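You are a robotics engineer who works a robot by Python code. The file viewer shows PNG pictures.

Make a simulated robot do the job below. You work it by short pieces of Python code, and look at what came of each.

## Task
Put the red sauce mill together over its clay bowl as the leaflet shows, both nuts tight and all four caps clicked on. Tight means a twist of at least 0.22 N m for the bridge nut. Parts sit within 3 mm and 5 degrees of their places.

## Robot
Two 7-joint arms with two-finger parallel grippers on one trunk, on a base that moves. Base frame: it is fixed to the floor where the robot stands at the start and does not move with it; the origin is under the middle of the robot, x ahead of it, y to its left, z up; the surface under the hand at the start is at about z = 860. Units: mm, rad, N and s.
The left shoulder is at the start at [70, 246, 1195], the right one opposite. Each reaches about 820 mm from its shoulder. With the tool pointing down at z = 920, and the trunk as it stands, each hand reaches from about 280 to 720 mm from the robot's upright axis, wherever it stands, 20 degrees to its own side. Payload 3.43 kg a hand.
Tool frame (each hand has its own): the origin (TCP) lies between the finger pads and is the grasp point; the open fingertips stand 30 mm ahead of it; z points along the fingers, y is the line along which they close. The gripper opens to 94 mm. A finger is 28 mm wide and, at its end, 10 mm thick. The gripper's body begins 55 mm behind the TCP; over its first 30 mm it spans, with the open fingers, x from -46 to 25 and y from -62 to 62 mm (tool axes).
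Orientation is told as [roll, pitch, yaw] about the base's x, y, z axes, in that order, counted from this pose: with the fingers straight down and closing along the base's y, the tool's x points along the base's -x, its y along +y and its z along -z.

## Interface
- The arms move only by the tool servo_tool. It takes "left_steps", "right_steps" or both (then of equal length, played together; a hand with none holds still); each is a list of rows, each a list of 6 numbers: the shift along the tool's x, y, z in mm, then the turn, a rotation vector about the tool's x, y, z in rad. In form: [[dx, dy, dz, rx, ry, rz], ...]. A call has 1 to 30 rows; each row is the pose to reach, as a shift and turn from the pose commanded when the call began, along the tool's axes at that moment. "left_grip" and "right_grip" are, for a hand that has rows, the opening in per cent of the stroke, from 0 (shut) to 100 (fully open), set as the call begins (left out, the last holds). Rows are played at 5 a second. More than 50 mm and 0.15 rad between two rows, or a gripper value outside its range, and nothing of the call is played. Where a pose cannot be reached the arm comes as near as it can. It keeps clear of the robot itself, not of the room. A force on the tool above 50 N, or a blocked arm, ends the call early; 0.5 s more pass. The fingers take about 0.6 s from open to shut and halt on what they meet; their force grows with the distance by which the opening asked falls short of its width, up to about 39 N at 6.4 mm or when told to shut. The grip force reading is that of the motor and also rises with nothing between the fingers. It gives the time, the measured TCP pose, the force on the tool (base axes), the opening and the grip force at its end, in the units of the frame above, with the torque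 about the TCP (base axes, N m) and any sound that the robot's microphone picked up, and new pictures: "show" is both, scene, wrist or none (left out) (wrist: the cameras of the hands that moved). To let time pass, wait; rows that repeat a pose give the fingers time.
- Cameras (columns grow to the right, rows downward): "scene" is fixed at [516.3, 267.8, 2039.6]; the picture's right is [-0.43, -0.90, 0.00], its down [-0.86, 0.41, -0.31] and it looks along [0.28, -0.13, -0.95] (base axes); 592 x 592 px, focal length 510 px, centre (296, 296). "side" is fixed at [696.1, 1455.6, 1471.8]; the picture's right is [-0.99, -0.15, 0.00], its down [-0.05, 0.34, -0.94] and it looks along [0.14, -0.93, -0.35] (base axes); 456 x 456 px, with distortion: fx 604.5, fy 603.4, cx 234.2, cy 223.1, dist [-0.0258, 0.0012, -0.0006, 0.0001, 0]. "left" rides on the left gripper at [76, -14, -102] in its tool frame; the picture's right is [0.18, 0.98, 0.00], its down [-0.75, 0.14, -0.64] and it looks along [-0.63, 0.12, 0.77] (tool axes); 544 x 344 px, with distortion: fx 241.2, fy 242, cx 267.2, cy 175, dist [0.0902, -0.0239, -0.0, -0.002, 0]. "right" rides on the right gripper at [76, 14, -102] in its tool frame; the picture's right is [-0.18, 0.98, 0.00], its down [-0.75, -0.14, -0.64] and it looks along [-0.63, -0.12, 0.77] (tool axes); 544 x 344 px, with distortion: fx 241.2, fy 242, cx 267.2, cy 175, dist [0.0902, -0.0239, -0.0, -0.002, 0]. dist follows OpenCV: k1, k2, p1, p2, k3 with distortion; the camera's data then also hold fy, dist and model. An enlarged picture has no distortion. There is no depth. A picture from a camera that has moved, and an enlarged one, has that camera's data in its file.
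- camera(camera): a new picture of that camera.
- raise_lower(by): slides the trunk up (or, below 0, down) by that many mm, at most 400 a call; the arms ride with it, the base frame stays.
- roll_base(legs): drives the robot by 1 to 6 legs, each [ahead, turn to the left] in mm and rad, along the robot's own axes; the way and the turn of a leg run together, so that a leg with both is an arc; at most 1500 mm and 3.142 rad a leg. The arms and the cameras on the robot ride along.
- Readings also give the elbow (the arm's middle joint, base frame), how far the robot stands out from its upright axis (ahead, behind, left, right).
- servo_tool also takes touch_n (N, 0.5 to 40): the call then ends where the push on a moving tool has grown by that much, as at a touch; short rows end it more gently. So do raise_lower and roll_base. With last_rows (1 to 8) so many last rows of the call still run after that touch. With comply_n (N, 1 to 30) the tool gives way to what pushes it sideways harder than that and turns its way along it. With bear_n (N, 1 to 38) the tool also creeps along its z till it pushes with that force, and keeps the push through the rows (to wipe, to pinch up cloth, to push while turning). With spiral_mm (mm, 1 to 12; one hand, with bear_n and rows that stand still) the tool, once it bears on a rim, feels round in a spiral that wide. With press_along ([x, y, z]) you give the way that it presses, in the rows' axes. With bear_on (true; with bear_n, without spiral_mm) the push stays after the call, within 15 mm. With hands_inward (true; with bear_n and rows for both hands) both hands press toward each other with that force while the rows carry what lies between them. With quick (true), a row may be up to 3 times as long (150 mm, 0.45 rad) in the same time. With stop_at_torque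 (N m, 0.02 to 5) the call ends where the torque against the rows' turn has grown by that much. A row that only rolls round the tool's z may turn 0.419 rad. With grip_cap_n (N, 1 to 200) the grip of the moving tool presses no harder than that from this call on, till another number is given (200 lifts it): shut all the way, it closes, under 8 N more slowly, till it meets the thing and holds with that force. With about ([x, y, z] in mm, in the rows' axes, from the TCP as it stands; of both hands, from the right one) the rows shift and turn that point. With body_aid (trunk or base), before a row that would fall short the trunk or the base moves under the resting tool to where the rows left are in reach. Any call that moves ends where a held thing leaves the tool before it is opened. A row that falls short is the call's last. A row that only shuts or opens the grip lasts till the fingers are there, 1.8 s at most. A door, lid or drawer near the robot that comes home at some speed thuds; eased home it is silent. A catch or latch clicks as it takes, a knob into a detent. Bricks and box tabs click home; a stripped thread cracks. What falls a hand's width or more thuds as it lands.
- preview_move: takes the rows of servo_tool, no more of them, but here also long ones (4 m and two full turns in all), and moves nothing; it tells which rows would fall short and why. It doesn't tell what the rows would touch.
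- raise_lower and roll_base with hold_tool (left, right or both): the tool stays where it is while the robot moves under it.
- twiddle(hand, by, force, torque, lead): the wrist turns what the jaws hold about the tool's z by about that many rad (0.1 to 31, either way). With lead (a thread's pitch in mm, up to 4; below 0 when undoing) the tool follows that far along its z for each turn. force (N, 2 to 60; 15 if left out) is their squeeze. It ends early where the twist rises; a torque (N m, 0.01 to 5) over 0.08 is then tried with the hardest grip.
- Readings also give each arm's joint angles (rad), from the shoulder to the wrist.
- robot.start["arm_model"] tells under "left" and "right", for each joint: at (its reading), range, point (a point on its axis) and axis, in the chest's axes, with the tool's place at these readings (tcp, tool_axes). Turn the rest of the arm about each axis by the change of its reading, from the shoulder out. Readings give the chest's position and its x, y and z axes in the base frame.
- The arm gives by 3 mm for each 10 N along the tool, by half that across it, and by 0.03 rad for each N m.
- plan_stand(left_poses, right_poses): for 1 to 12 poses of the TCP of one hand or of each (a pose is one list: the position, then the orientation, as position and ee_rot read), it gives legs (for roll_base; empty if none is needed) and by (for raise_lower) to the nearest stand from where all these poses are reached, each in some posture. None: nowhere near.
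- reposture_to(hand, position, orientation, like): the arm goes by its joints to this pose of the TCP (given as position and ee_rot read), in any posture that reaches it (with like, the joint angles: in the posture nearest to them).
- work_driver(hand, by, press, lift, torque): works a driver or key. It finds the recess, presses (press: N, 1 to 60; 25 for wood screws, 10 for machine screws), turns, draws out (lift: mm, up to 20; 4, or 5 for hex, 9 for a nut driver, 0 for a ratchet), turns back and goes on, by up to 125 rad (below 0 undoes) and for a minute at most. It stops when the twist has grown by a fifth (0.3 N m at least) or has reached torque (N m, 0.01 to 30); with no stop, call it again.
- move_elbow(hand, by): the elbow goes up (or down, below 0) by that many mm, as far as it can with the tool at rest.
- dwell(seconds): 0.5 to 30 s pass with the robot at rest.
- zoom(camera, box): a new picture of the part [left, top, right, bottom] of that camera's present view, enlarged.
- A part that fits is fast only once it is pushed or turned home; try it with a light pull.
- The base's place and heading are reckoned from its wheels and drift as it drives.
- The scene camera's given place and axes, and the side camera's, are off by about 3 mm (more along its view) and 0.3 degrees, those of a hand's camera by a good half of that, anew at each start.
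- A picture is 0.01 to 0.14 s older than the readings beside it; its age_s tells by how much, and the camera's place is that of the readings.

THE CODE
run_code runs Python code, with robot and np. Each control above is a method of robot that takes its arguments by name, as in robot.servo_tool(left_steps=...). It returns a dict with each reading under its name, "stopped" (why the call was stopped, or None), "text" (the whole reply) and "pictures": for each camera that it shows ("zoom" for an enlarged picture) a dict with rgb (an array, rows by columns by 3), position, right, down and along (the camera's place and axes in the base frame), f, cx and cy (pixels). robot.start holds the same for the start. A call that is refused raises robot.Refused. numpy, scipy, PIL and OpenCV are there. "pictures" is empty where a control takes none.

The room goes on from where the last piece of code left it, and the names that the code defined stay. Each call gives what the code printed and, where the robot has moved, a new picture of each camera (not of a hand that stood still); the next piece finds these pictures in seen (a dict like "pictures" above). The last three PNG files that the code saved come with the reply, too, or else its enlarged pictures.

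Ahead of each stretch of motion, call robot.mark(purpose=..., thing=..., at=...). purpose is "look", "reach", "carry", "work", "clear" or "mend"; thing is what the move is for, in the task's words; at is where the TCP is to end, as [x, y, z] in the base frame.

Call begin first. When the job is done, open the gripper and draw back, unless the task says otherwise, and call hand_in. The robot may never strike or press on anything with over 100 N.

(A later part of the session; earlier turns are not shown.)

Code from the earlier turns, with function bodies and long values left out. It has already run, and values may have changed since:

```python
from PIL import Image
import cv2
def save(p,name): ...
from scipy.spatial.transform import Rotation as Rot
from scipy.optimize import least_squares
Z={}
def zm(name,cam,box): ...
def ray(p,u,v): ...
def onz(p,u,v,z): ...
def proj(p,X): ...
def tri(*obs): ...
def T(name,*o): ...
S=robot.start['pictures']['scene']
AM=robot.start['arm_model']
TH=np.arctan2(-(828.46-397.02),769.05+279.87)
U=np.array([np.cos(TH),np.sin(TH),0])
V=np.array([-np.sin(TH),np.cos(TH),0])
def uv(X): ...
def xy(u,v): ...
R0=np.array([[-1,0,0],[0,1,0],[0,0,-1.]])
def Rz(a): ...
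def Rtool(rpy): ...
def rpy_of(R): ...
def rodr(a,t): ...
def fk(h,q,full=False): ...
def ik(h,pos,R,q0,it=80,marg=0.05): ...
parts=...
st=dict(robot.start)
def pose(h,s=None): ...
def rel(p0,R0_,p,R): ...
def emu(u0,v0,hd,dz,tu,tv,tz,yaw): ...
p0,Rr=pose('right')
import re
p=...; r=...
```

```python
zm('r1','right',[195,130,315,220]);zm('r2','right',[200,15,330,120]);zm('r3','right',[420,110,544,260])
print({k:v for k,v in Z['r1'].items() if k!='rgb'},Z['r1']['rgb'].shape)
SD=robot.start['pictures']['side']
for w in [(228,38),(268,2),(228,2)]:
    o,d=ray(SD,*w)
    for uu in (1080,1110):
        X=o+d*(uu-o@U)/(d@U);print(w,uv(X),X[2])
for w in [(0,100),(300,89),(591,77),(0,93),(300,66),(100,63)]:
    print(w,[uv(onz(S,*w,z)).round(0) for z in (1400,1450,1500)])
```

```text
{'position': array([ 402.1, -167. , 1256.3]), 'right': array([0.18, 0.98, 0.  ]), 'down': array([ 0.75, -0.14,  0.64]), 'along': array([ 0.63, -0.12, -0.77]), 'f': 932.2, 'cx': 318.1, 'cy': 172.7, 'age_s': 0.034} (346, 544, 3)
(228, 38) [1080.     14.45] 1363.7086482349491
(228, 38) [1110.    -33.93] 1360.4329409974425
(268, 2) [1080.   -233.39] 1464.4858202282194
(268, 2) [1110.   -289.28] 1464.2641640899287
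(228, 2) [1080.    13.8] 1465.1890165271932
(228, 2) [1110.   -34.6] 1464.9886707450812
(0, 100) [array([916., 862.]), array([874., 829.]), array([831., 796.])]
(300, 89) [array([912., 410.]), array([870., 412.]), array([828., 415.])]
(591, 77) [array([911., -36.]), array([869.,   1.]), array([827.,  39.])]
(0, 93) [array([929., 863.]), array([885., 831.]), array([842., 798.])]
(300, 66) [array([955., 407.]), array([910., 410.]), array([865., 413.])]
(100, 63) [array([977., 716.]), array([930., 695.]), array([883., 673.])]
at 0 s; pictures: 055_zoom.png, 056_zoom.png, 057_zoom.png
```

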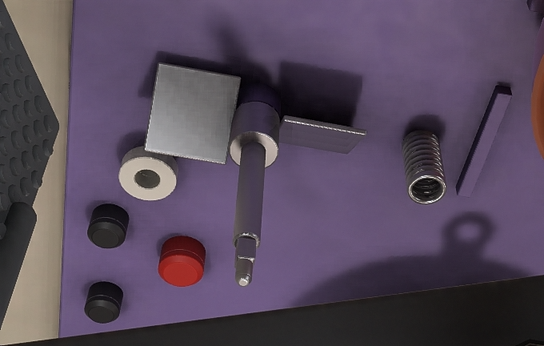

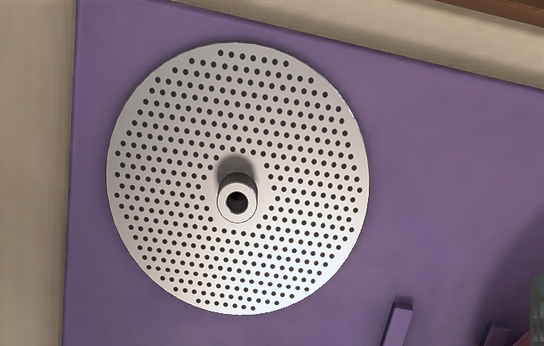

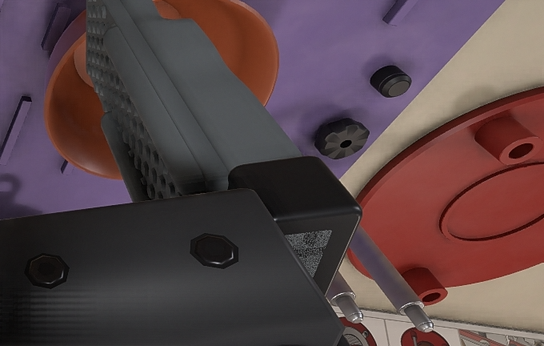

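```python
zm('l1','left',[180,160,300,236]); zm('s_sieve','side',[350,180,426,256]);zm('s_w','side',[140,200,216,276]);zm('s_bowl2','side',[300,210,376,286])
OBS={
'p1t':[('c3',141.5,68),('s_posts',149.5,168)],'p2t':[('c3',263,61.5),('s_posts',213.5,132)],'p3t':[('c3',384.5,54),('s_posts',274,98)],
'A':[('c5',287,54.5),('s_base',83,147),('r3',432,296)],'B':[('c5',449.5,396),('s_base',389.5,165.5),('r3',521,150.5)],'C':[('c5',104,406),('s_base',245.5,272.5)],
'nutN':[('c3',148,241),('s_posts2',241.5,266.5),('r3',345,143)],'capN':[('c3',145,351),('s_posts2',363,306),('r3',395,85)],'nutF':[('c1',147.5,221),('s_crank',89,188.5)],
'brM':[('c1',287,327),('s_crank',295.5,190)],'brF':[('c1',272.5,142),('s_crank',88,143)],'brN':[('c1',302.5,523.5),('s_posts2',98.5,180.5)],
'crH':[('c1',143,495),('s_crank',382,290)],'studL':[('c1',425,208),('s_hop',141.5,168)],'studR':[('c2',317.5,183),('s_hop',345.5,49)],
'earL':[('c1',443,118),('s_hop',29.5,221)],'earR':[('c2',215.5,105),('s_hop',193,126.5)],'earN':[('c2',122.5,443.5),('s_posts',241,197)],
'rot':[('c4',372,54),('s_bowl',207.5,32),('r1',243,281)],'spacer':[('c4',379,30.5),('s_bowl',143,201),('r1',147,179)],
'red':[('c2',380,394),('s_posts',307,191),('r1',181.5,268)],'cap3':[('c2',466,425),('s_posts',373.5,176),('r1',105,232)],
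'cap2':[('c2',444,314),('r1',101,307)],'spring':[('c4',135,103),('r1',427,188)],'sieve':[('c4',386,416),('s_sieve',213.5,231),('r2',237,202)],
'wL':[('c1',90,122.5),('s_w',165,243)]}
def camof(n): return 'scene' if n[0]=='c' else 'side' if n[0]=='s' else 'right' if n[0]=='r' else 'left'
def adj(p,x):
    q=dict(p);R=Rot.from_rotvec(x[3:]).as_matrix()
    q['position']=np.array(p['position'])+x[:3]
    for k in('right','down','along'): q[k]=R@np.array(p[k])
    return q
names=list(OBS);X0=np.array([tri(*[(Z[a],u,v) for a,u,v in OBS[n]])[0] for n in names])
cams=['scene','side','right'];sig=dict(scene=(3,.005),side=(3,.005),right=(1.7,.003))
def res(x):
    C={c:x[6*i:6*i+6] for i,c in enumerate(cams)};P=x[18:].reshape(-1,3);r=[]
    for n,X in zip(names,P):
        for a,u,v in OBS[n]: r+=list((proj(adj(Z[a],C[camof(a)]),X)-[u,v])/0.8)
    for c in cams: r+=list(C[c][:3]/sig[c][0])+list(C[c][3:]/sig[c][1])
    return np.array(r)
s=least_squares(res,np.r_[np.zeros(18),X0.ravel()],x_scale=np.r_[np.tile([1,1,1,.002,.002,.002],3),np.ones(X0.size)])
CC={c:s.x[6*i:6*i+6] for i,c in enumerate(cams)};PT=dict(zip(names,s.x[18:].reshape(-1,3)))
print({c:(v[:3],np.degrees(v[3:])) for c,v in CC.items()},np.abs(s.fun).max(),np.sqrt((s.fun**2).mean()))
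for n in names: print(n,PT[n],uv(PT[n]))
ZA={n:adj(p,CC[camof(n)]) for n,p in Z.items() if camof(n) in CC and n not in('t','t2','t3')}
def circ(c,r,n=72,R=np.eye(3)):
    a=np.linspace(0,2*np.pi,n);return np.array(c)+(np.stack([r*np.cos(a),r*np.sin(a),0*a],1))@R.T
def overlay(p,curves,scale=2,crop=None):
    im=cv2.resize(p['rgb'].astype(np.uint8),None,fx=scale,fy=scale,interpolation=cv2.INTER_CUBIC)
    for c in curves:
        w=(np.atleast_2d(proj(p,c))+0.0)*scale+ (scale-1)/2
        for x,y in w:
            if abs(x)<1e4 and abs(y)<1e4: cv2.circle(im,(int(round(x)),int(round(y))),1,(0,255,0),-1)
    if crop: im=im[crop[1]*scale:crop[3]*scale,crop[0]*scale:crop[2]*scale]
    return im
def out(im,name='o.png'): Image.fromarray(im).save(name)
def fitcirc(obs,x0):
    # obs: (cam,u,v) points on a horizontal circle; x0=[x,y,z,r]
    def f(x): return [np.linalg.norm(onz(p,u,v,x[2])[:2]-x[:2])-x[3] for p,u,v in obs]
    s=least_squares(f,x0);return s.x,np.round(s.fun,1)
zm('c_bowl','scene',[350,292,448,390]);zm('c_hop','scene',[350,178,460,288]);zm('s_b3','side',[302,190,378,266])
for n in('c_bowl','c_hop','s_b3'): ZA[n]=adj(Z[n],CC[camof(n)])
```

```text
{'scene': (array([ 2.46,  0.07, -4.19]), array([-0.05, -0.05, -0.06])), 'side': (array([-0.78,  1.81,  1.04]), array([0.1 , 0.16, 0.14])), 'right': (array([-0.54, -0.6 ,  1.01]), array([ 0.02, -0.15, -0.07]))} 2.5403764267152873 0.7064509647210407
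p1t [ 810.77  116.95 1034.05] [705.33 416.57]
p2t [ 789.87   65.77 1033.89] [705.47 361.29]
p3t [ 769.08   14.29 1033.75] [705.83 305.77]
A [997.97 272.01 896.61] [819.48 631.19]
B [794.44 267.78 896.75] [632.86 549.85]
C [863.63 425.25 897.09] [636.94 721.8 ]
nutN [768.89 131.64 886.58] [661.02 414.22]
capN [719.21 156.68 883.72] [605.54 418.49]
nutF [1026.13   22.27  885.98] [940.52 410.94]
brM [941.87 -21.5  873.49] [879.24 338.4 ]
brF [1045.98  -64.39  873.1 ] [991.85 338.34]
brN [837.64  21.49 873.77] [766.5  338.51]
crH [886.83  91.16 876.88] [785.49 421.65]
studL [932.95 -87.94 975.67] [896.27 273.56]
studR [ 861.66 -301.94  975.07] [911.75  48.53]
earL [ 993.49 -136.1   931.11] [970.57 252.06]
earR [ 939.01 -300.26  930.99] [982.64  79.51]
earN [ 791.1  -159.51  931.55] [792.3  153.42]
rot [ 671.85 -249.64  992.66] [716.31  24.69]
spacer [ 697.82 -314.39  883.55] [764.96 -25.31]
red [ 767.33 -315.82  884.17] [829.79  -0.19]
cap3 [ 733.63 -349.66  882.48] [811.49 -44.3 ]
cap2 [ 794.57 -374.44  879.34] [877.27 -44.04]
spring [ 714.03 -170.16  904.64] [725.08 114.25]
sieve [ 521.15 -208.45  883.2 ] [561.26   5.46]
wL [1101.22   21.69  869.49] [1010.19  438.96]
at 0 s; pictures: 062_zoom.png, 063_zoom.png, 064_zoom.png
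```

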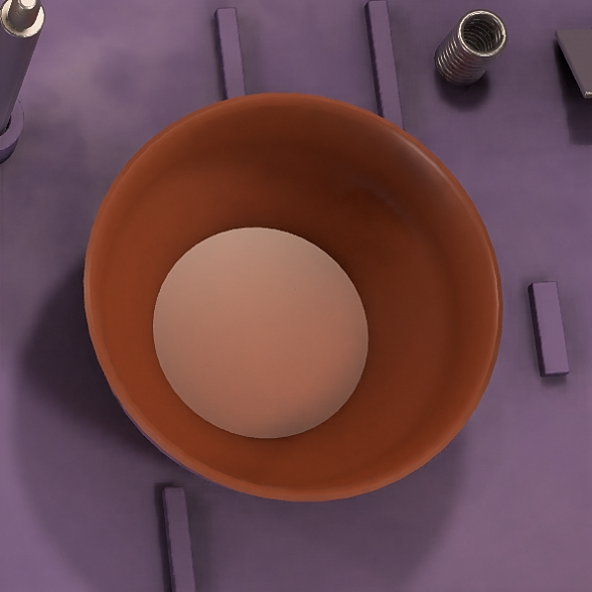

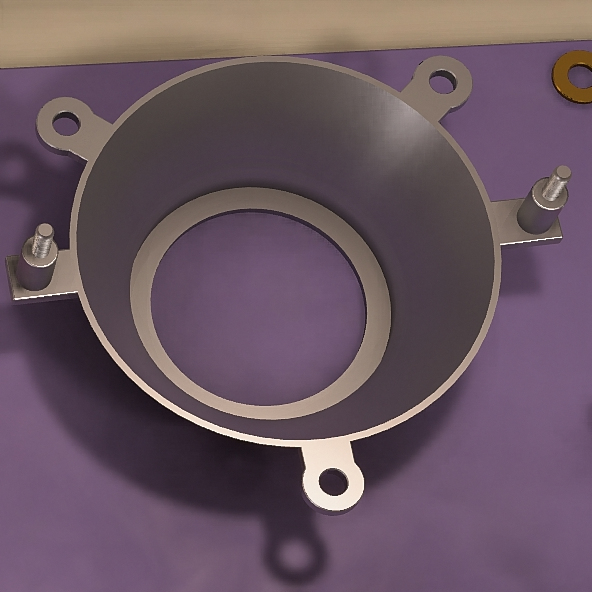

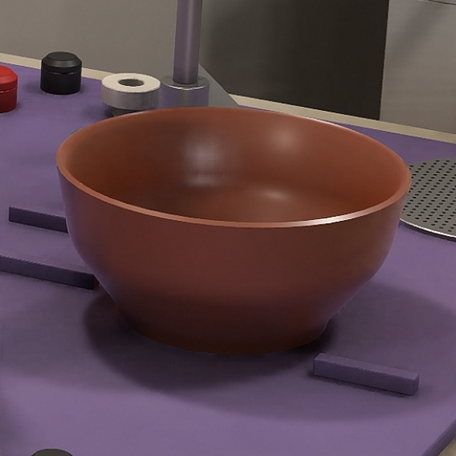

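```python
def P(n,*pts): return [(ZA[n],u,v) for u,v in pts]
b,e=fitcirc(P('c_bowl',(84,285),(285,93),(503,310),(305,501),(145,153),(440,160))+P('s_b3',(56,160),(412,181),(280,227),(200,107)),[620,-60,935,75]);print('bowl rim',b,uv(b),e);BOWL=b
print('bowl floor',fitcirc(P('c_bowl',(153,327),(255,227),(368,337),(265,438)),[620,-60,873,40]))
h,e=fitcirc(P('c_hop',(69,243),(270,56),(502,262),(300,447),(150,395),(440,395))+P('s_hop',(50,194),(240,256),(250,135)),[895,-194,931,90]);print('hop rim',h,uv(h),e);HOP=h
for n,pts in dict(floor=[(130,295),(255,187),(391,315),(270,419)],hole=[(151,300),(255,209),(366,313),(265,405)]).items():
    def f(x): return [np.linalg.norm(onz(ZA['c_hop'],u,v,x[0])[:2]-h[:2])-x[1] for u,v in pts]
    s=least_squares(f,[870,50]);print(n,s.x,s.fun)
print('ring out',fitcirc(P('c5',(186,275),(290,175),(393,273),(290,376))+P('s_base',(141,226),(308,227),(225,188)),[893,318,870,50]))
print('ring in',fitcirc(P('c5',(195,275),(290,184),(384,273),(290,367))+P('s_base',(148,226),(301,227),(225,192)),[893,318,870,50]))
print('base',fitcirc(P('c5',(35,290),(546,270),(290,530),(120,105),(480,115))+P('s_base',(16,240),(432,235),(225,333),(225,140)),[893,318,868,130]))
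print('sieve',fitcirc(P('c4',(258,415),(370,308),(385,540))+P('r2',(107,170),(369,180),(237,42),(240,315))+P('s_sieve',(341,270),(240,303)),[521,-208,868,60]))
def dia(n,a,b,X):
    p=ZA[n];d=(np.array(X)-p['position'])@p['along'];return round(np.hypot(a[0]-b[0],a[1]-b[1])*d/p['f'],1)
def hz(n,u,v,X):
    o,d=ray(ZA[n],u,v);t=(np.array(X[:2])-o[:2])@d[:2]/(d[:2]@d[:2]);return round((o+t*d)[2],1)
print('post',dia('s_posts',(129,210),(167,210),PT['p1t']),'pin',dia('s_posts',(136,190),(161,190),PT['p1t']),'shoulder',hz('s_posts',148,210,PT['p1t']),'holder top/bottom',hz('s_posts2',140,235,PT['p1t']),hz('s_posts2',139,291,PT['p1t']))
print('sock hole',dia('s_posts2',(123,386),(170,386),PT['B']),dia('c5',(433,396),(466,396),PT['B']),'outer',dia('s_posts2',(104,386),(188,386),PT['B']),'base top',hz('s_base',388,204,PT['B']))
print('ear hole',dia('c_hop',(319,482),(348,482),PT['earN']),'cap',dia('s_posts2',(336,325),(390,325),PT['capN']),hz('s_posts2',362,349,PT['capN']))
print('stud',dia('s_hop',(133,190),(150,190),PT['studL']),'boss',dia('s_hop',(124,215),(159,215),PT['studL']),hz('s_hop',141.5,210,PT['studL']))
print('rotor shaft',dia('s_bowl',(188,130),(213,130),PT['rot']),'sq',dia('s_bowl',(195,65),(216,65),PT['rot']),'pin',dia('s_bowl',(199,45),(214,45),PT['rot']),'z',[hz('s_bowl',u,v,PT['rot']) for u,v in[(206,53),(204,78),(197,202)]],'hub',dia('s_bowl',(172,205),(221,205),PT['rot']))
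print('washer',dia('c1',(66,123),(114,123),PT['wL']),dia('c1',(79,123),(102,123),PT['wL']),'spring',dia('r1',(409,188),(445,188),PT['spring']),dia('r1',(414,188),(440,188),PT['spring']))
print('bridge w',dia('c1',(259,327),(315,327),PT['brM']),'hole',dia('c1',(269,327),(305,327),PT['brM']),dia('c1',(264,142),(281,142),PT['brF']),'spacer',dia('r1',(119,177),(177,177),PT['spacer']),dia('r1',(134,179),(160,179),PT['spacer']))
print('sieve boss',dia('r2',(217,202),(257,202),PT['sieve']),dia('r2',(226,202),(248,202),PT['sieve']),'nut',dia('s_posts2',(194,285),(289,285),PT['nutN']),'red',dia('s_posts',(287,205),(329,205),PT['red']))
for u,v in[(57,165),(62,205),(72,248),(100,288),(128,318)]:
    o,d=ray(ZA['s_b3'],u,v);t=(b[:2]-o[:2])@d[:2]/(d[:2]@d[:2]);X=o+t*d;print('bowl prof',round(np.linalg.norm(X[:2]-b[:2]),1),round(X[2],1))
im=overlay(ZA['s_b3'],[circ(b[:3],b[3]),circ([b[0],b[1],866],43),circ([b[0],b[1],905],67)]);out(im,'a.png')
im=overlay(ZA['s_hop'],[circ(h[:3],h[3]),circ([h[0],h[1],866],62)]);out(im,'b.png')
```

```text
bowl rim [651.34 -46.22 936.76  76.09] [619.95 205.03] [ 0.6  0.3 -0.4 -0.4 -1.7 -0.   0.7  0.2  0.4  0.4]
bowl floor (array([ 518.77,  267.86, 2035.4 ,    0.  ]), array([-0.,  0., -0.,  0.]))
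hop rim [ 897.39 -195.08  931.46   95.19] [904.14 160.95] [ 0.4  0.2  0.7  0.4  0.1 -0.2  0.3 -1.  -0.9]
floor [874.36  59.56] [ 0.67 -0.77  0.85 -0.75]
hole [869.54  49.84] [-0.07 -0.04  0.09  0.02]
ring out (array([895.43, 317.  , 869.55,  53.79]), array([ 0.1,  0.8, -0.2, -0.1, -0.7,  0.2, -0.1]))
ring in (array([895.47, 317.08, 868.95,  49.15]), array([ 0.1,  0.6, -0.2, -0.3, -0.5,  0.4, -0.1]))
base (array([895.31, 317.55, 868.51, 132.38]), array([-0.7,  1.1, -0.1,  1.5, -1.2,  0.2,  0.8, -0.8, -0.8]))
sieve (array([ 521.05, -208.13,  869.34,   59.32]), array([-0.4, -0.3, -0.5, -0.5, -0.1, -0.2,  0.7,  1. ,  0.2]))
post 14.8 pin 9.7 shoulder 1016.8 holder top/bottom 891.0 866.2
sock hole 17.1 16.5 outer 30.6 base top 868.5
ear hole 12.5 cap 21.1 865.7
stud 7.7 boss 15.8 955.6
rotor shaft 12.1 sq 10.1 pin 7.2 z [np.float64(981.5), np.float64(968.9), np.float64(905.6)] hub 23.6
washer 26.9 12.9 spring 18.1 13.1
bridge w 30.4 hole 19.5 9.5 spacer 30.5 13.7
sieve boss 17.6 9.7 nut 37.9 red 21.5
bowl prof 76.0 932.5
bowl prof 73.0 913.9
bowl prof 67.6 893.8
bowl prof 54.4 875.4
bowl prof 41.4 861.7
at 0 s; pictures: a.png, b.png
```

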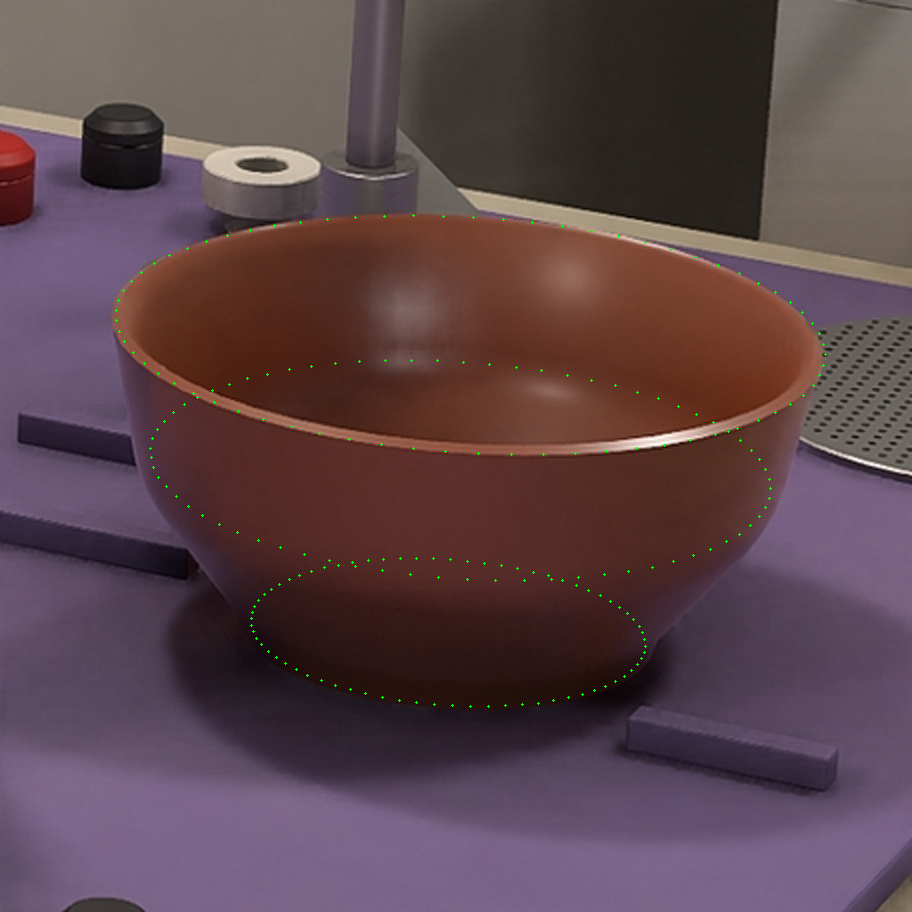

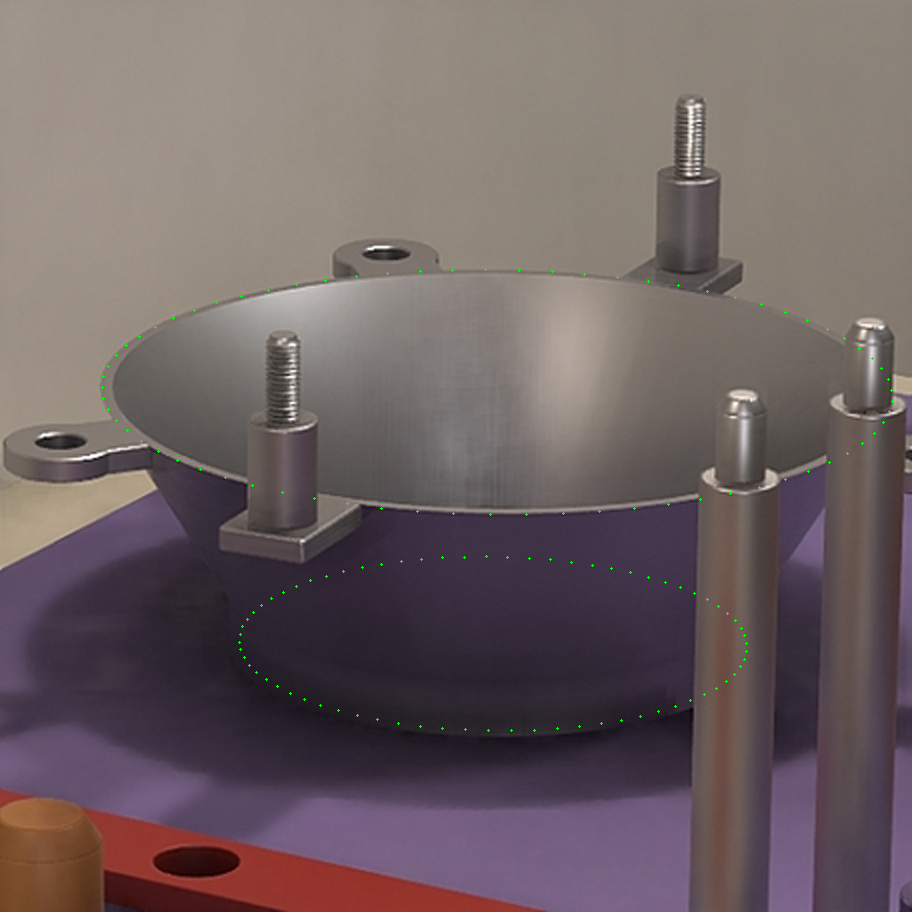

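```python
def Rg(xdir,tilt=0,tdir=0):
    # tool x points to azimuth xdir (deg); tool leans by tilt (deg) with its back end towards azimuth tdir
    R=Rz(np.radians(xdir-180))@R0
    a=np.radians(tdir);ax=np.array([-np.sin(a),np.cos(a),0])
    return Rot.from_rotvec(ax*np.radians(tilt)).as_matrix()@R
def emu2(stand,P_,R,dz=0):
    u0,v0,hd=stand;hd=np.radians(hd)
    return Rz(-hd)@np.array([P_[0]-u0,P_[1]-v0,P_[2]-dz])+np.array([0.5,-0.5,0]),Rz(-hd)@R
def test(stand,seq,dz=0):
    rows=[];q=np.array(AM['right']['at'])
    for n,P_,R in seq:
        p,R=emu2(stand,P_,R,dz);rows.append(rel(p0,Rr,p,R))
        q,e1,e2=ik('right',p-np.array([0.5,-0.5,1194.3]),R,q);print('  ',n,q,round(e1,1))
    print(robot.preview_move(right_steps=rows)['text'])
def pol(c,r,a,z): return (c[0]+r*np.cos(np.radians(a)),c[1]+r*np.sin(np.radians(a)),z)
Cb=uv([895.4,317.1]);print(Cb)
S1=(178,439,33)
test(S1,[('p3',(706,306,1010),Rg(212)),('A up',(819,631,1070),Rg(212)),('A',(819,631,1010),Rg(212)),('p2',(705,361,1010),Rg(212)),('C',(637,722,1010),Rg(212)),('p1',(705,416,1010),Rg(212)),('B',(633,550,1010),Rg(212)),
 ('bowl up',pol((620,205),80,90,1060),Rg(180,10,90)),('bowl',pol((620,205),74,90,930),Rg(180,10,90)),('bowl up',pol((620,205),74,90,1120),Rg(180,10,90))])
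test(S1,[('hop',pol((904,161),90,139,925),Rg(229,30,139)),('hop up',pol((904,161),90,139,1100),Rg(229,30,139)),('mid',pol((800,400),90,139+60,1110),Rg(229+60,30,139+60)),('mid',pol((740,550),90,139+120,1110),Rg(229+120,30,139+120)),('hop place',pol(Cb,90,314,1110),Rg(229+175,30,314)),('hop place',pol(Cb,90,314,1015),Rg(229+175,30,314))])
test(S1,[('capN',(605,418,900),Rg(212)),('A',(819,631,1070),Rg(212)),('cap2',(877,-44,900),Rg(170)),('up',(811,-44,1080),Rg(170)),('sieve',(561,5,900),Rg(150)),('up',(561,5,1080),Rg(150)),('mid',(680,300,1100),Rg(190)),('c',(707,634,1000),Rg(212))])
zm('t','scene',[196,212,240,256]);zm('t2','scene',[58,185,102,229]);zm('t3','scene',[152,210,200,258])
```

```text
[707.46 633.87]
   p3 [ 2.92  0.31 -0.4   2.2  -0.14 -0.73  0.01] 0.0
   A up [ 2.21 -0.03  0.15  0.98  0.31 -1.46  0.59] 0.1
   A [ 2.12 -0.04  0.14  1.01  0.26 -1.31  0.54] 0.1
   p2 [ 2.84  0.25 -0.24  2.17 -0.08 -0.74  0.12] 0.0
   C [ 2.37 -0.33  0.33  1.36  0.3  -1.12  0.79] 0.1
   p1 [ 2.76  0.19 -0.1   2.1  -0.02 -0.76  0.23] 0.0
   B [ 2.7  -0.07  0.23  2.02  0.15 -0.78  0.51] 0.0
   bowl up [ 2.92 -0.35 -0.53  2.44  0.59 -0.87  0.04] 16.4
   bowl [ 2.58 -0.11 -0.42  2.46  0.61 -0.32 -0.19] 2.0
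   bowl up [ 2.92 -0.35 -0.65  2.3   0.62 -1.14  0.07] 42.6
every row is in reach
   hop [ 2.6   0.77 -0.25  1.92 -1.54 -0.83  0.75] 0.1
   hop up [ 2.92  0.27 -0.47  1.95 -0.67 -0.74  0.02] 0.1
   mid [ 2.92 -0.35 -0.51  2.35  1.37 -0.62 -2.55] 34.3
   mid [ 2.92 -0.01 -0.31  2.07  1.03 -0.93 -2.95] 9.5
   hop place [ 2.43  0.38  0.27  1.35  0.47 -1.47 -2.94] 0.2
   hop place [ 2.2   0.54  0.46  1.38  0.15 -1.26 -2.95] 0.2
every row is in reach
   capN [ 2.52  0.31  0.07  2.36 -1.01 -0.38  1.06] 0.1
   A [ 2.12  0.2   0.58  0.98 -0.15 -1.56  0.83] 0.0
   cap2 [ 2.14  1.37  0.21  0.72 -0.46 -1.38  0.26] 0.2
   up [ 2.91  0.76 -1.02  1.22  0.21 -1.36  0.04] 0.1
   sieve [ 2.92  0.66 -1.45  2.18  0.59 -0.37 -0.76] 0.1
   up [ 2.87  0.11 -1.59  2.21  0.63 -1.   -0.47] 0.0
   mid [ 2.91 -0.33 -0.65  2.25  0.8  -1.12 -0.21] 0.0
   c [ 2.42 -0.35  0.02  1.51  0.59 -1.04  0.35] 0.1
every row is in reach
at 0 s; pictures: scene, side, 068_zoom.png, 069_zoom.png, 070_zoom.png
```

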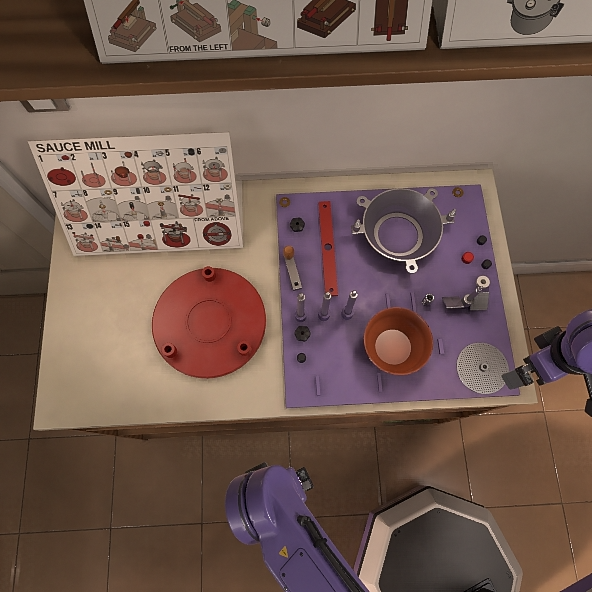

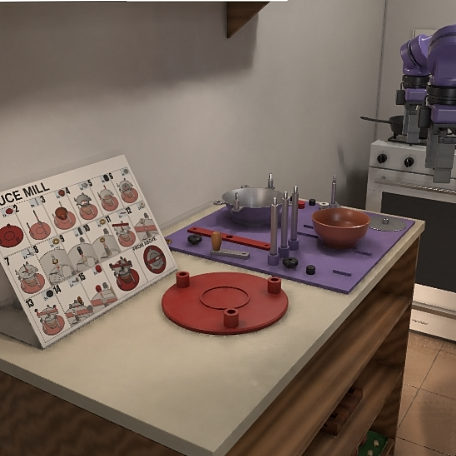

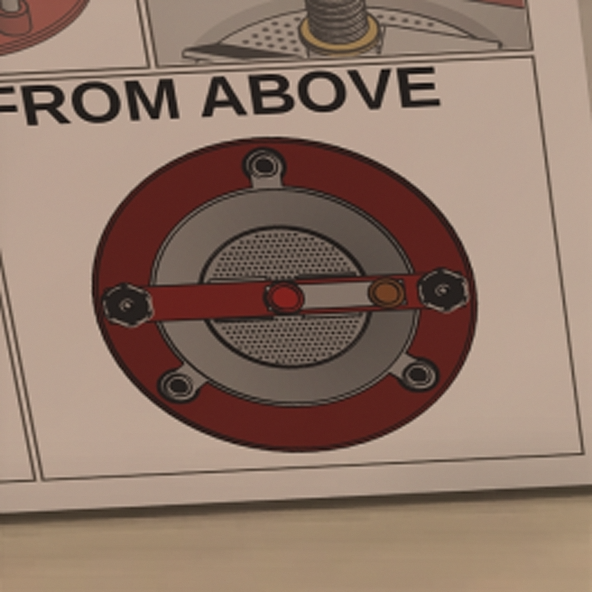

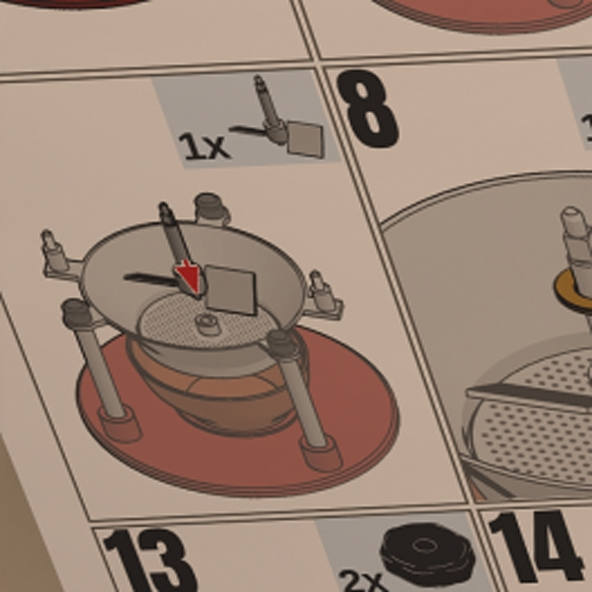

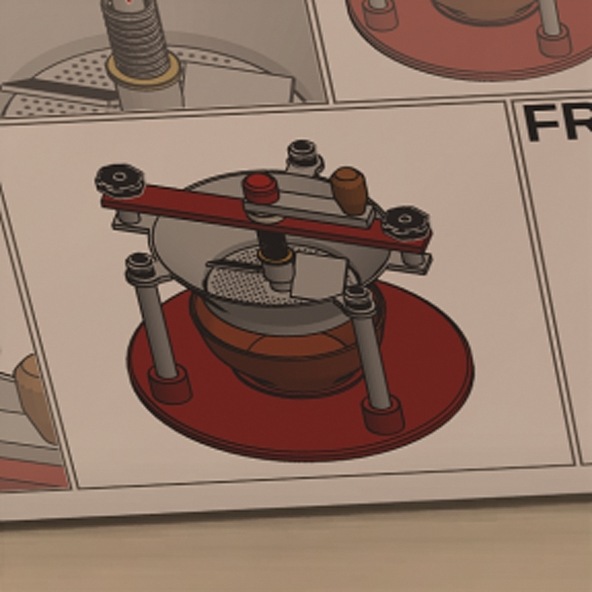

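```python
L=robot.start['pictures']['left']
for w in[(481,115),(543,75),(543,165),(450,215),(543,170)]: print(w,uv(onz(L,*w,0)).round(0))
def sim(legs,s):
    x,y,h=s
    for d,t in legs:
        c=d*np.sinc(t/2/np.pi);x+=c*np.cos(h+t/2);y+=c*np.sin(h+t/2);h+=t
    return np.array([x,y,h])
goal=np.r_[xy(170,431),np.radians(35)+TH];s0=np.array(st['robot x, y, heading'])
f=lambda x:(sim([[70,x[0]],[x[1],0],[50,x[2]]],s0)-goal)*[1,1,300]
x=least_squares(f,[.9,350,-.7]).x;legs=[[70,x[0]],[x[1],0],[50,x[2]]];print(legs,goal)
import inspect
print([m for m in dir(robot) if not m.startswith('_')])
```

```text
(481, 115) [ 162. 1801.]
(543, 75) [-108. 1833.]
(543, 165) [ 149. 2467.]
(450, 215) [ 740. 2453.]
(543, 170) [ 168. 2513.]
[[70, np.float64(0.9097515995148734)], [np.float64(352.2692711117074), 0], [50, np.float64(-0.6861116619442689)]] [321.17 333.93   0.22]
['Refused', 'start']
at 0 s; pictures: none, as the robot has not moved
```

```python
def up(r):
    global st
    st={**st,**{k:v for k,v in r.items() if k!='pictures'}};return r
robot.mark(purpose='reach',thing='post',at=[810.8,117,1075])
r=up(robot.roll_base(legs=[[float(a),float(b)] for a,b in legs]));print(r['text'])
```

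```text
t: 6.9
left_position: [721.1, 757.4, 1193.0]
left_ee_rot: [-0.001, 0.0, 0.227]
left_ft_force: [0.0, 0.0, -0.1]
left_wrist_torque: [0.01, -0.01, 0.03]
left_width: 94.1
left_grasp_force: 0.0
left_joint angles: [2.875, -0.04, -0.243, 1.66, 0.527, -1.461, 0.161]
left_elbow: [431.9, 608.3, 1466.4]
right_position: [823.4, 263.9, 1155.4]
right_ee_rot: [0.0, 0.0, 0.227]
right_ft_force: [-0.6, 0.5, -1.1]
right_wrist_torque: [0.03, 0.0, -0.03]
right_width: 93.9
right_grasp_force: 0.1
right_joint angles: [2.758, 0.374, 0.48, 1.784, -0.12, -1.431, 0.97]
right_elbow: [583.2, 49.6, 1440.4]
trunk travel left (down, up): [-775.0, 65.0]
robot x, y, heading: [317.7, 332.3, 0.232]
stands out: [538.0, 272.0, 384.0, 412.0]
chest position: [317.0, 333.7, 1194.8]
chest axes: [[0.9744, 0.225, -0.0005], [-0.225, 0.9744, 0.0004], [0.0005, -0.0003, 1.0]]
at 7 s; pictures: scene, right, left, side
```

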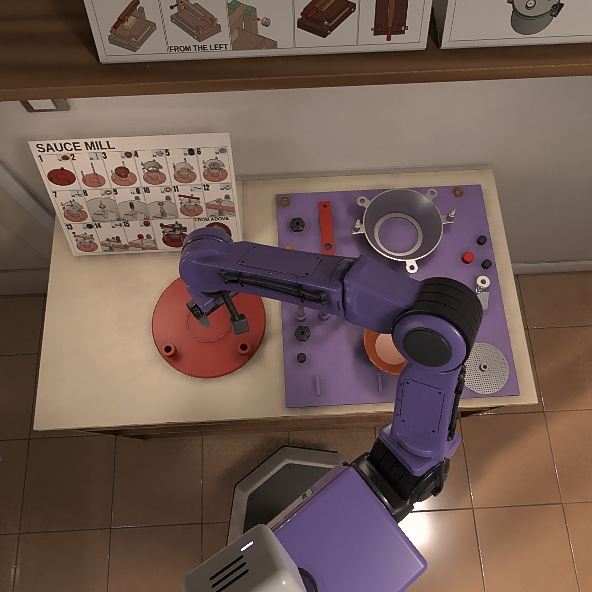

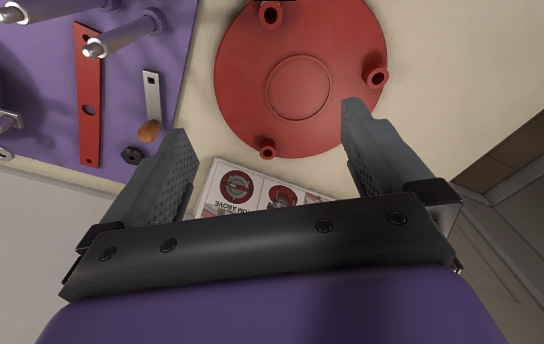

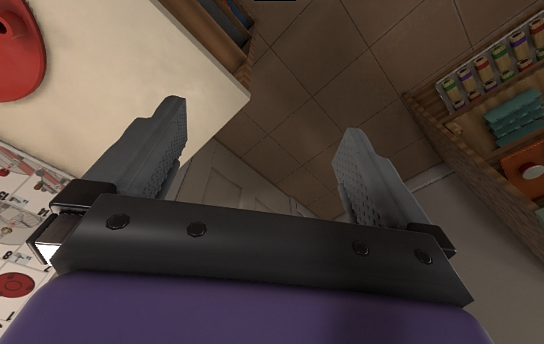

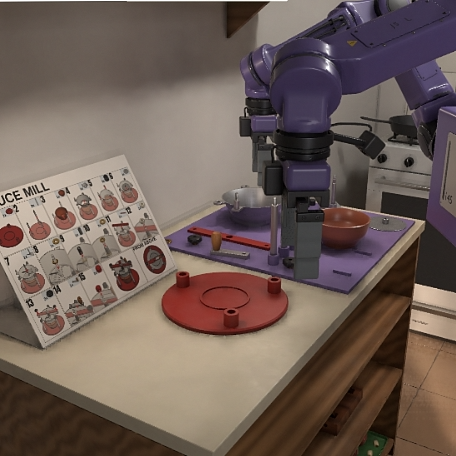

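```python
from scipy.ndimage import map_coordinates, gaussian_filter
from scipy.optimize import minimize
CAMD={}
def camnow(cam):
    p=robot.camera(camera=cam)['pictures'][cam];CAMD[cam]=p;return p
HE=np.zeros(6)   # hand-eye correction, tool frame (shift, rotation)
def fixw(p,tp=None):
    tp=tp or p.get('tool') or pose('right');R=tp[1]
    q=adj(p,np.r_[R@HE[:3],R@HE[3:]]);q['tool']=tp;q['raw']=p;return q
def fixc(p,cam):
    return fixw(p) if cam=='right' else adj(p,CC[cam])
def look(cam,X,k=6,full=None):
    full=full or camnow(cam);H,W=full['rgb'].shape[:2]
    u,v=proj(fixc(full,cam),X);w,h=W/k/2,H/k/2
    u=np.clip(u,w,W-w);v=np.clip(v,h,H-h)
    p=robot.zoom(camera=cam,box=[float(u-w),float(v-h),float(u+w),float(v+h)])['pictures']['zoom']
    return fixc(p,cam)
def fitring(p,c,r,rng=3.,sign=0,arc=(0,360),freer=True,R=np.eye(3),sg=1.0):
    im=gaussian_filter(p['rgb'].astype(float),(sg,sg,0));g=np.log(im.mean(2)+12)
    a=np.radians(np.linspace(arc[0],arc[1],90,endpoint=False));E=np.stack([np.cos(a),np.sin(a),0*a],1)@R.T
    def sc(x):
        cc=np.array(c,float)+R@[x[0],x[1],0];rr=r+(x[2] if freer else 0)
        w=proj(p,cc+E*rr);w2=proj(p,cc+E*(rr+.1));n=w2-w;n/=np.linalg.norm(n,axis=1)[:,None]
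        d=map_coordinates(g,(w+1.2*n)[:,::-1].T,order=1,mode='nearest')-map_coordinates(g,(w-1.2*n)[:,::-1].T,order=1,mode='nearest')
        d=np.abs(d) if sign==0 else d*sign
        return -np.tanh(d/0.25).mean()
    best=min(((sc([x,y,0]),x,y) for x in np.linspace(-rng,rng,25) for y in np.linspace(-rng,rng,25)))
    s=minimize(sc,[best[1],best[2],0],method='Nelder-Mead',options=dict(initial_simplex=np.array([best[1],best[2],0])+np.vstack([np.zeros(3),np.eye(3)*.3]),xatol=.01))
    return np.array(c,float)+R@[s.x[0],s.x[1],0],r+(s.x[2] if freer else 0),-s.fun
def tile(ims,n=2):
    h=max(i.shape[0] for i in ims);w=max(i.shape[1] for i in ims);m=(len(ims)+n-1)//n;o=np.zeros((m*h,n*w,3),np.uint8)
    for k,i in enumerate(ims): o[k//n*h:k//n*h+i.shape[0],k%n*w:k%n*w+i.shape[1]]=i
    return o
full=camnow('right');ims=[];W1={}
for n,r_,sg in[('A',8.3,1),('B',8.3,1),('C',8.3,1),('brM',9.5,0),('brF',4.7,0),('brN',4.7,0),('p1t',3,0),('p2t',3,0)]:
    p=look('right',PT[n],6,full);c,rr,s_=fitring(p,PT[n],r_,8,sg);W1[n]=(p,c)
    print(n,c,c-PT[n],round(rr,2),round(s_,2));ims.append(overlay(p,[circ(c,rr,24),PT[n]],1))
out(tile(ims))
```

```text
A [996.02 271.96 896.61] [-1.96 -0.05  0.  ] 8.23 0.98
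B [793.31 267.45 896.75] [-1.14 -0.33  0.  ] 8.19 0.95
C [861.92 423.85 897.09] [-1.71 -1.4   0.  ] 8.21 0.98
brM [941.12 -21.16 873.49] [-0.75  0.34  0.  ] 9.67 0.69
brF [1045.59  -64.13  873.1 ] [-0.39  0.27  0.  ] 4.73 0.98
brN [836.61  21.61 873.77] [-1.03  0.12  0.  ] 4.74 0.68
p1t [ 809.35  117.11 1034.05] [-1.42  0.17  0.  ] 2.82 0.78
p2t [ 788.61   65.74 1033.89] [-1.26 -0.03  0.  ] 2.86 0.64
at 7 s; pictures: o.png
```

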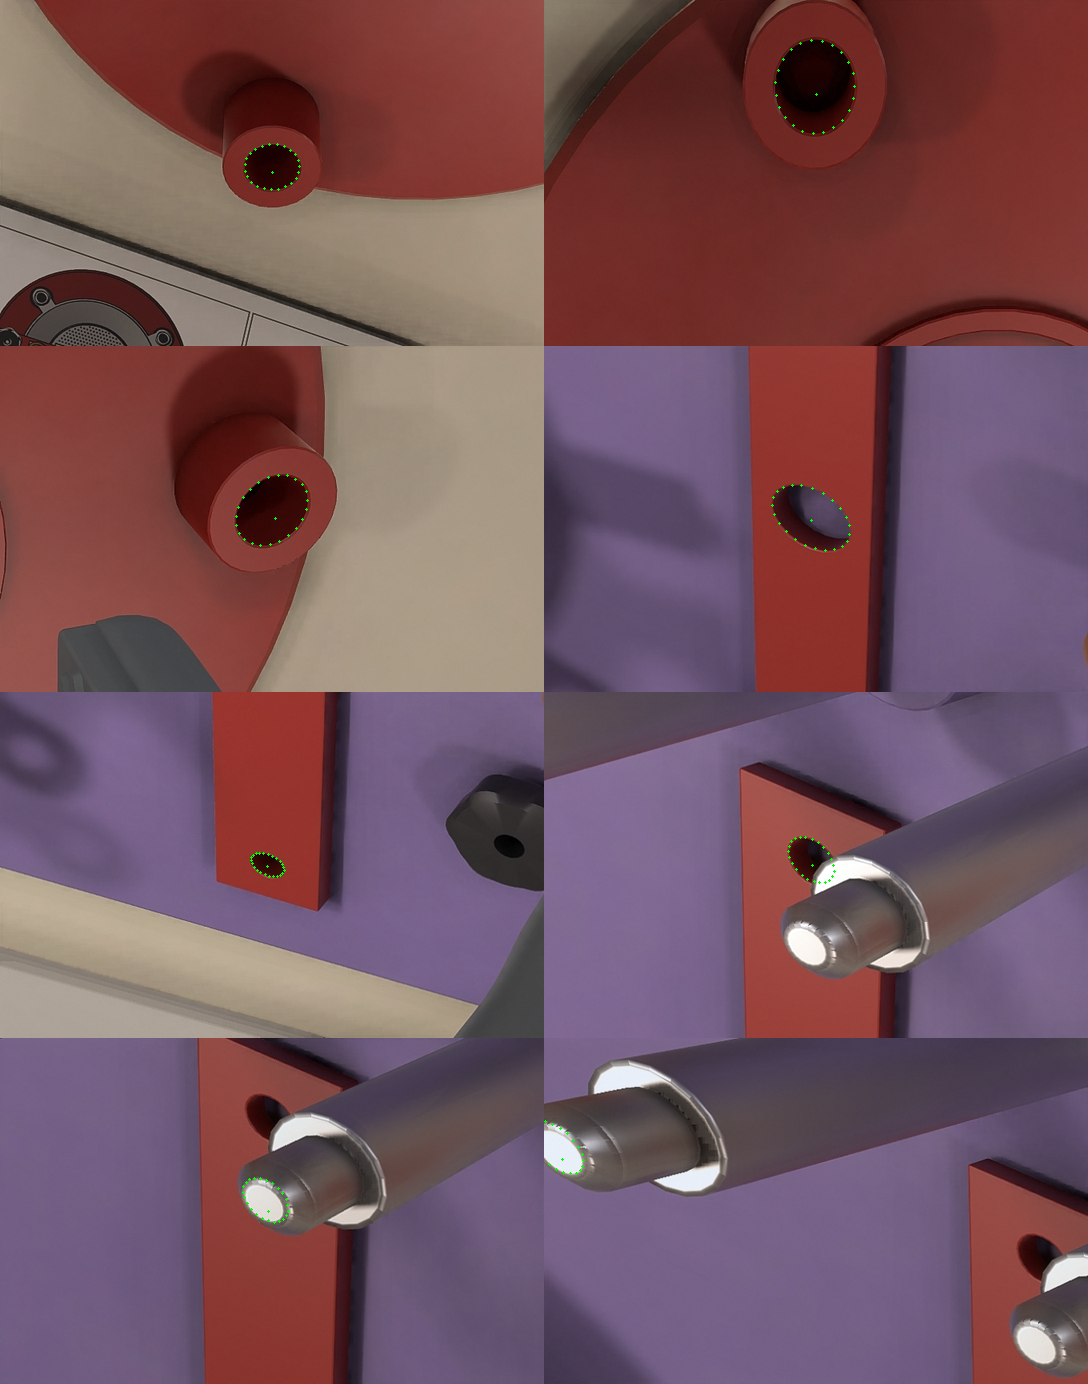

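```python
from scipy.spatial.transform import Slerp
def path(h,wps,vmax=40.,wmax=0.13,blend=25.,n=None,start=None):
    p0_,R0_=start or pose(h)
    Ps=[p0_]+[np.array(w[0],float) for w in wps];Rs=[R0_]
    for w in wps: Rs.append(Rs[-1] if w[1] is None else w[1])
    DP=[];DQ=[];DS=[0.]
    for i in range(len(Ps)-1):
        a=Rot.from_matrix(Rs[i+1]@Rs[i].T).as_rotvec();Lg=max(np.linalg.norm(Ps[i+1]-Ps[i]),np.linalg.norm(a)*vmax/wmax,1e-3)
        m=max(2,int(Lg))
        for t in np.arange(0 if i==0 else 1,m+1)/m:
            DP.append(Ps[i]+t*(Ps[i+1]-Ps[i]));q=Rot.from_matrix(Rot.from_rotvec(a*t).as_matrix()@Rs[i]).as_quat()
            if DQ and q@DQ[-1]<0:q=-q
            DQ.append(q)
    D=np.hstack([np.array(DP),np.array(DQ)]);N=len(D);b=int(min(blend,N//2-1))
    if b>0 and len(wps)>1:
        E=np.vstack([2*D[0]-D[b:0:-1],D,2*D[-1]-D[-2:-b-2:-1]]);k=np.ones(2*b+1)/(2*b+1)
        D=np.stack([np.convolve(E[:,j],k,'valid') for j in range(7)],1)
    if n is None: n=int(np.ceil(N/vmax))+(2 if N>vmax*.6 else 1)
    n=min(n,30)
    w=np.ones(n)
    if n>=3: w[0]=.5;w[-1]=.35
    if n>=5: w[-2]=.8
    s=np.cumsum(w)/w.sum()*(N-1);rows=[]
    for t in s:
        d=np.array([np.interp(t,np.arange(N),D[:,j]) for j in range(7)])
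        rows.append([float(x) for x in rel(p0_,R0_,d[:3],Rot.from_quat(d[3:]).as_matrix())])
    return rows
def brief(r,h='right'):
    print('t',r['t'],'stop:',r['stopped'],'pos',np.array(r[h+'_position']),'rpy',np.round(r[h+'_ee_rot'],3).tolist(),'F',r[h+'_ft_force'],'T',r[h+'_wrist_torque'],'w',r[h+'_width'],'g',r[h+'_grasp_force'],'q',r[h+'_joint angles'],'trunk',r['chest position'][2])
    for l in r['text'].split('\n'):
        if l.strip() and not re.match(r'(t:|left_|right_|trunk travel|robot x|stands out|chest )',l): print('   >',l)
def go(wps,grip=None,vmax=40.,blend=25.,n=None,left=None,check=True,hold=0,**kw):
    rows=path('right',wps,vmax,blend=blend,n=n);rows+=[rows[-1]]*hold;a=dict(right_steps=rows)
    if left: a['left_steps']=path('left',left,n=len(rows))
    if check:
        t=robot.preview_move(**a)['text']
        if 'every row is in reach' not in t: print('PREVIEW:',t);raise RuntimeError('not in reach')
    if grip is not None: a['right_grip']=float(grip)
    r=up(robot.servo_tool(**a,**kw));brief(r);return r
def pct(mm): return float(np.clip(mm/94*100,0,100))
def Ry(yaw): return Rz(yaw)@R0
def at(X,z): return np.array([X[0],X[1],z],float)
def mark(p,t,X): robot.mark(purpose=p,thing=t,at=[round(float(x),1) for x in X])
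YP=0.2
P1=np.array([809.4,117.0])
mark('reach','post',at(P1,1005))
pl,Rl=pose('left')
r=go([(at(P1,1110),Ry(YP)),(at(P1,1078),None)],grip=pct(45),left=[(pl-180*U,Rl)])
brief(r,'left')
```

```text
t 8.9 stop: None pos [ 809.8  115.7 1076.9] rpy [-0.002, 0.002, 0.203] F [0.2, 1.1, 0.6] T [0.0, 0.01, -0.03] w 45.1 g 0.0 q [2.925, 0.698, 0.112, 2.047, -0.469, -1.276, 0.812] trunk 1194.6
   > left joints allow a turn about the tool's z of: [2.443, 0.0]
   > right joints allow a turn about the tool's z of: [3.316, -4.363]
t 8.9 stop: None pos [ 553.1  824.8 1193.8] rpy [-0.001, -0.002, 0.227] F [0.5, 0.1, -0.3] T [0.01, 0.01, -0.01] w 94.1 g 0.0 q [2.962, -0.339, -0.815, 2.049, 0.812, -1.47, -0.513] trunk 1194.6
   > left joints allow a turn about the tool's z of: [2.443, 0.0]
   > right joints allow a turn about the tool's z of: [3.316, -4.363]
at 9 s; pictures: scene, right, left, side
```

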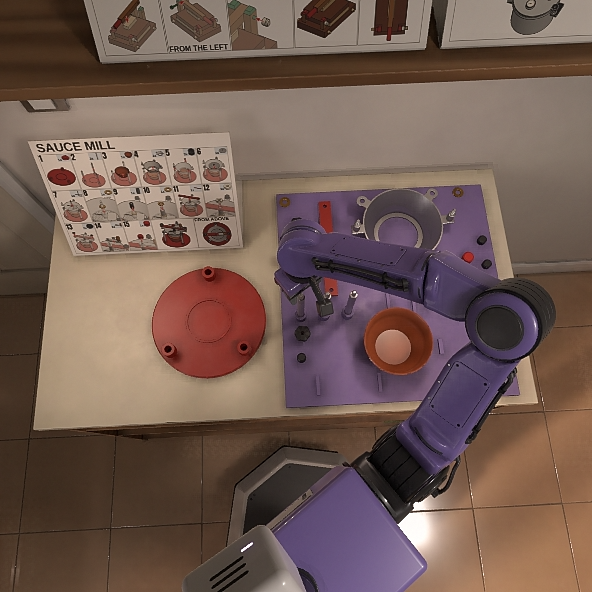

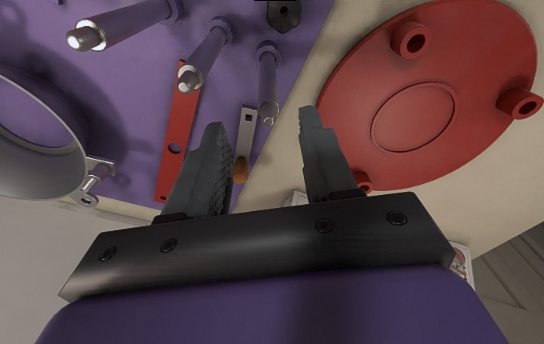

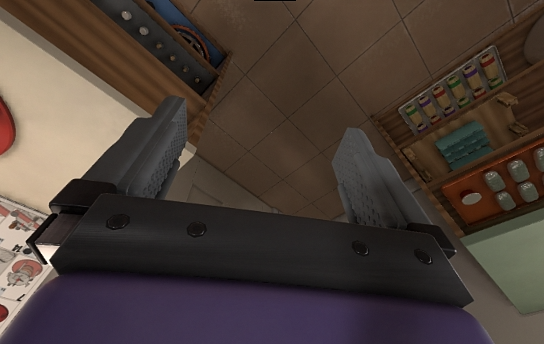

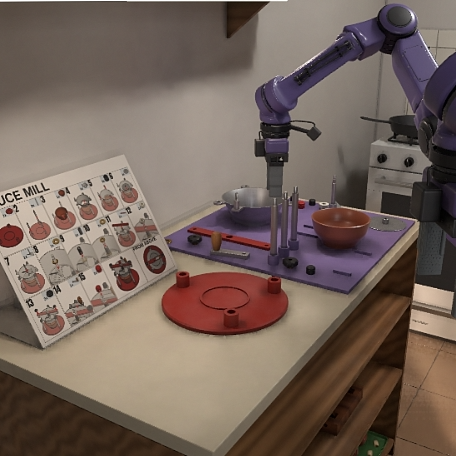

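```python
full=camnow('right');ims=[];W2={}
for n,r_,sg in[('B',8.2,1),('C',8.2,1),('brM',9.6,0),('brF',4.7,0),('p1t',2.8,0),('p2t',2.8,0),('p3t',2.8,0)]:
    p=look('right',PT[n],6,full);c,rr,s_=fitring(p,PT[n],r_,4,sg);W2[n]=(p,c)
    print(n,c,c-PT[n],round(rr,2),round(s_,2));ims.append(overlay(p,[circ(c,rr,24)],1))
tp,tR=pose('right')
def T2B(X,tool=None):
    tp,tR=tool or pose('right');return tp+np.atleast_2d(X)@tR.T
def B2T(X,tool=None):
    tp,tR=tool or pose('right');return ((np.atleast_2d(X)-tp)@tR).squeeze()
p=look('right',T2B([0,0,25])[0],2.2,full)
ims.append(overlay(p,[T2B([[x,y,30] for x in np.arange(-14,15,2) for y in(-22.5,22.5)]),T2B([[0,y,z] for z in np.arange(-30,31,5) for y in(-22.5,22.5)])],1));out(tile(ims),'a.png')
p=look('side',tp+[0,0,-20],6)
out(overlay(p,[T2B([[x,y,30] for x in np.arange(-14,15,2) for y in(22.5,32.5)]),T2B([[0,0,z] for z in np.arange(-55,100,5)])],2),'b.png')
```

```text
B [791.65 266.49 896.75] [-2.79 -1.29  0.  ] 8.19 0.95
C [859.97 422.03 897.09] [-3.66 -3.22  0.  ] 8.12 0.98
brM [939.71 -20.78 873.49] [-2.16  0.72  0.  ] 9.65 0.69
brF [1044.34  -63.59  873.1 ] [-1.65  0.81  0.  ] 4.69 0.98
p1t [ 808.3   116.57 1034.05] [-2.47 -0.38  0.  ] 2.96 0.59
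p2t [ 787.37   65.49 1033.89] [-2.5  -0.28  0.  ] 2.61 0.79
p3t [ 767.     14.88 1033.75] [-2.08  0.59  0.  ] 2.45 0.83
at 9 s; pictures: a.png, b.png
```

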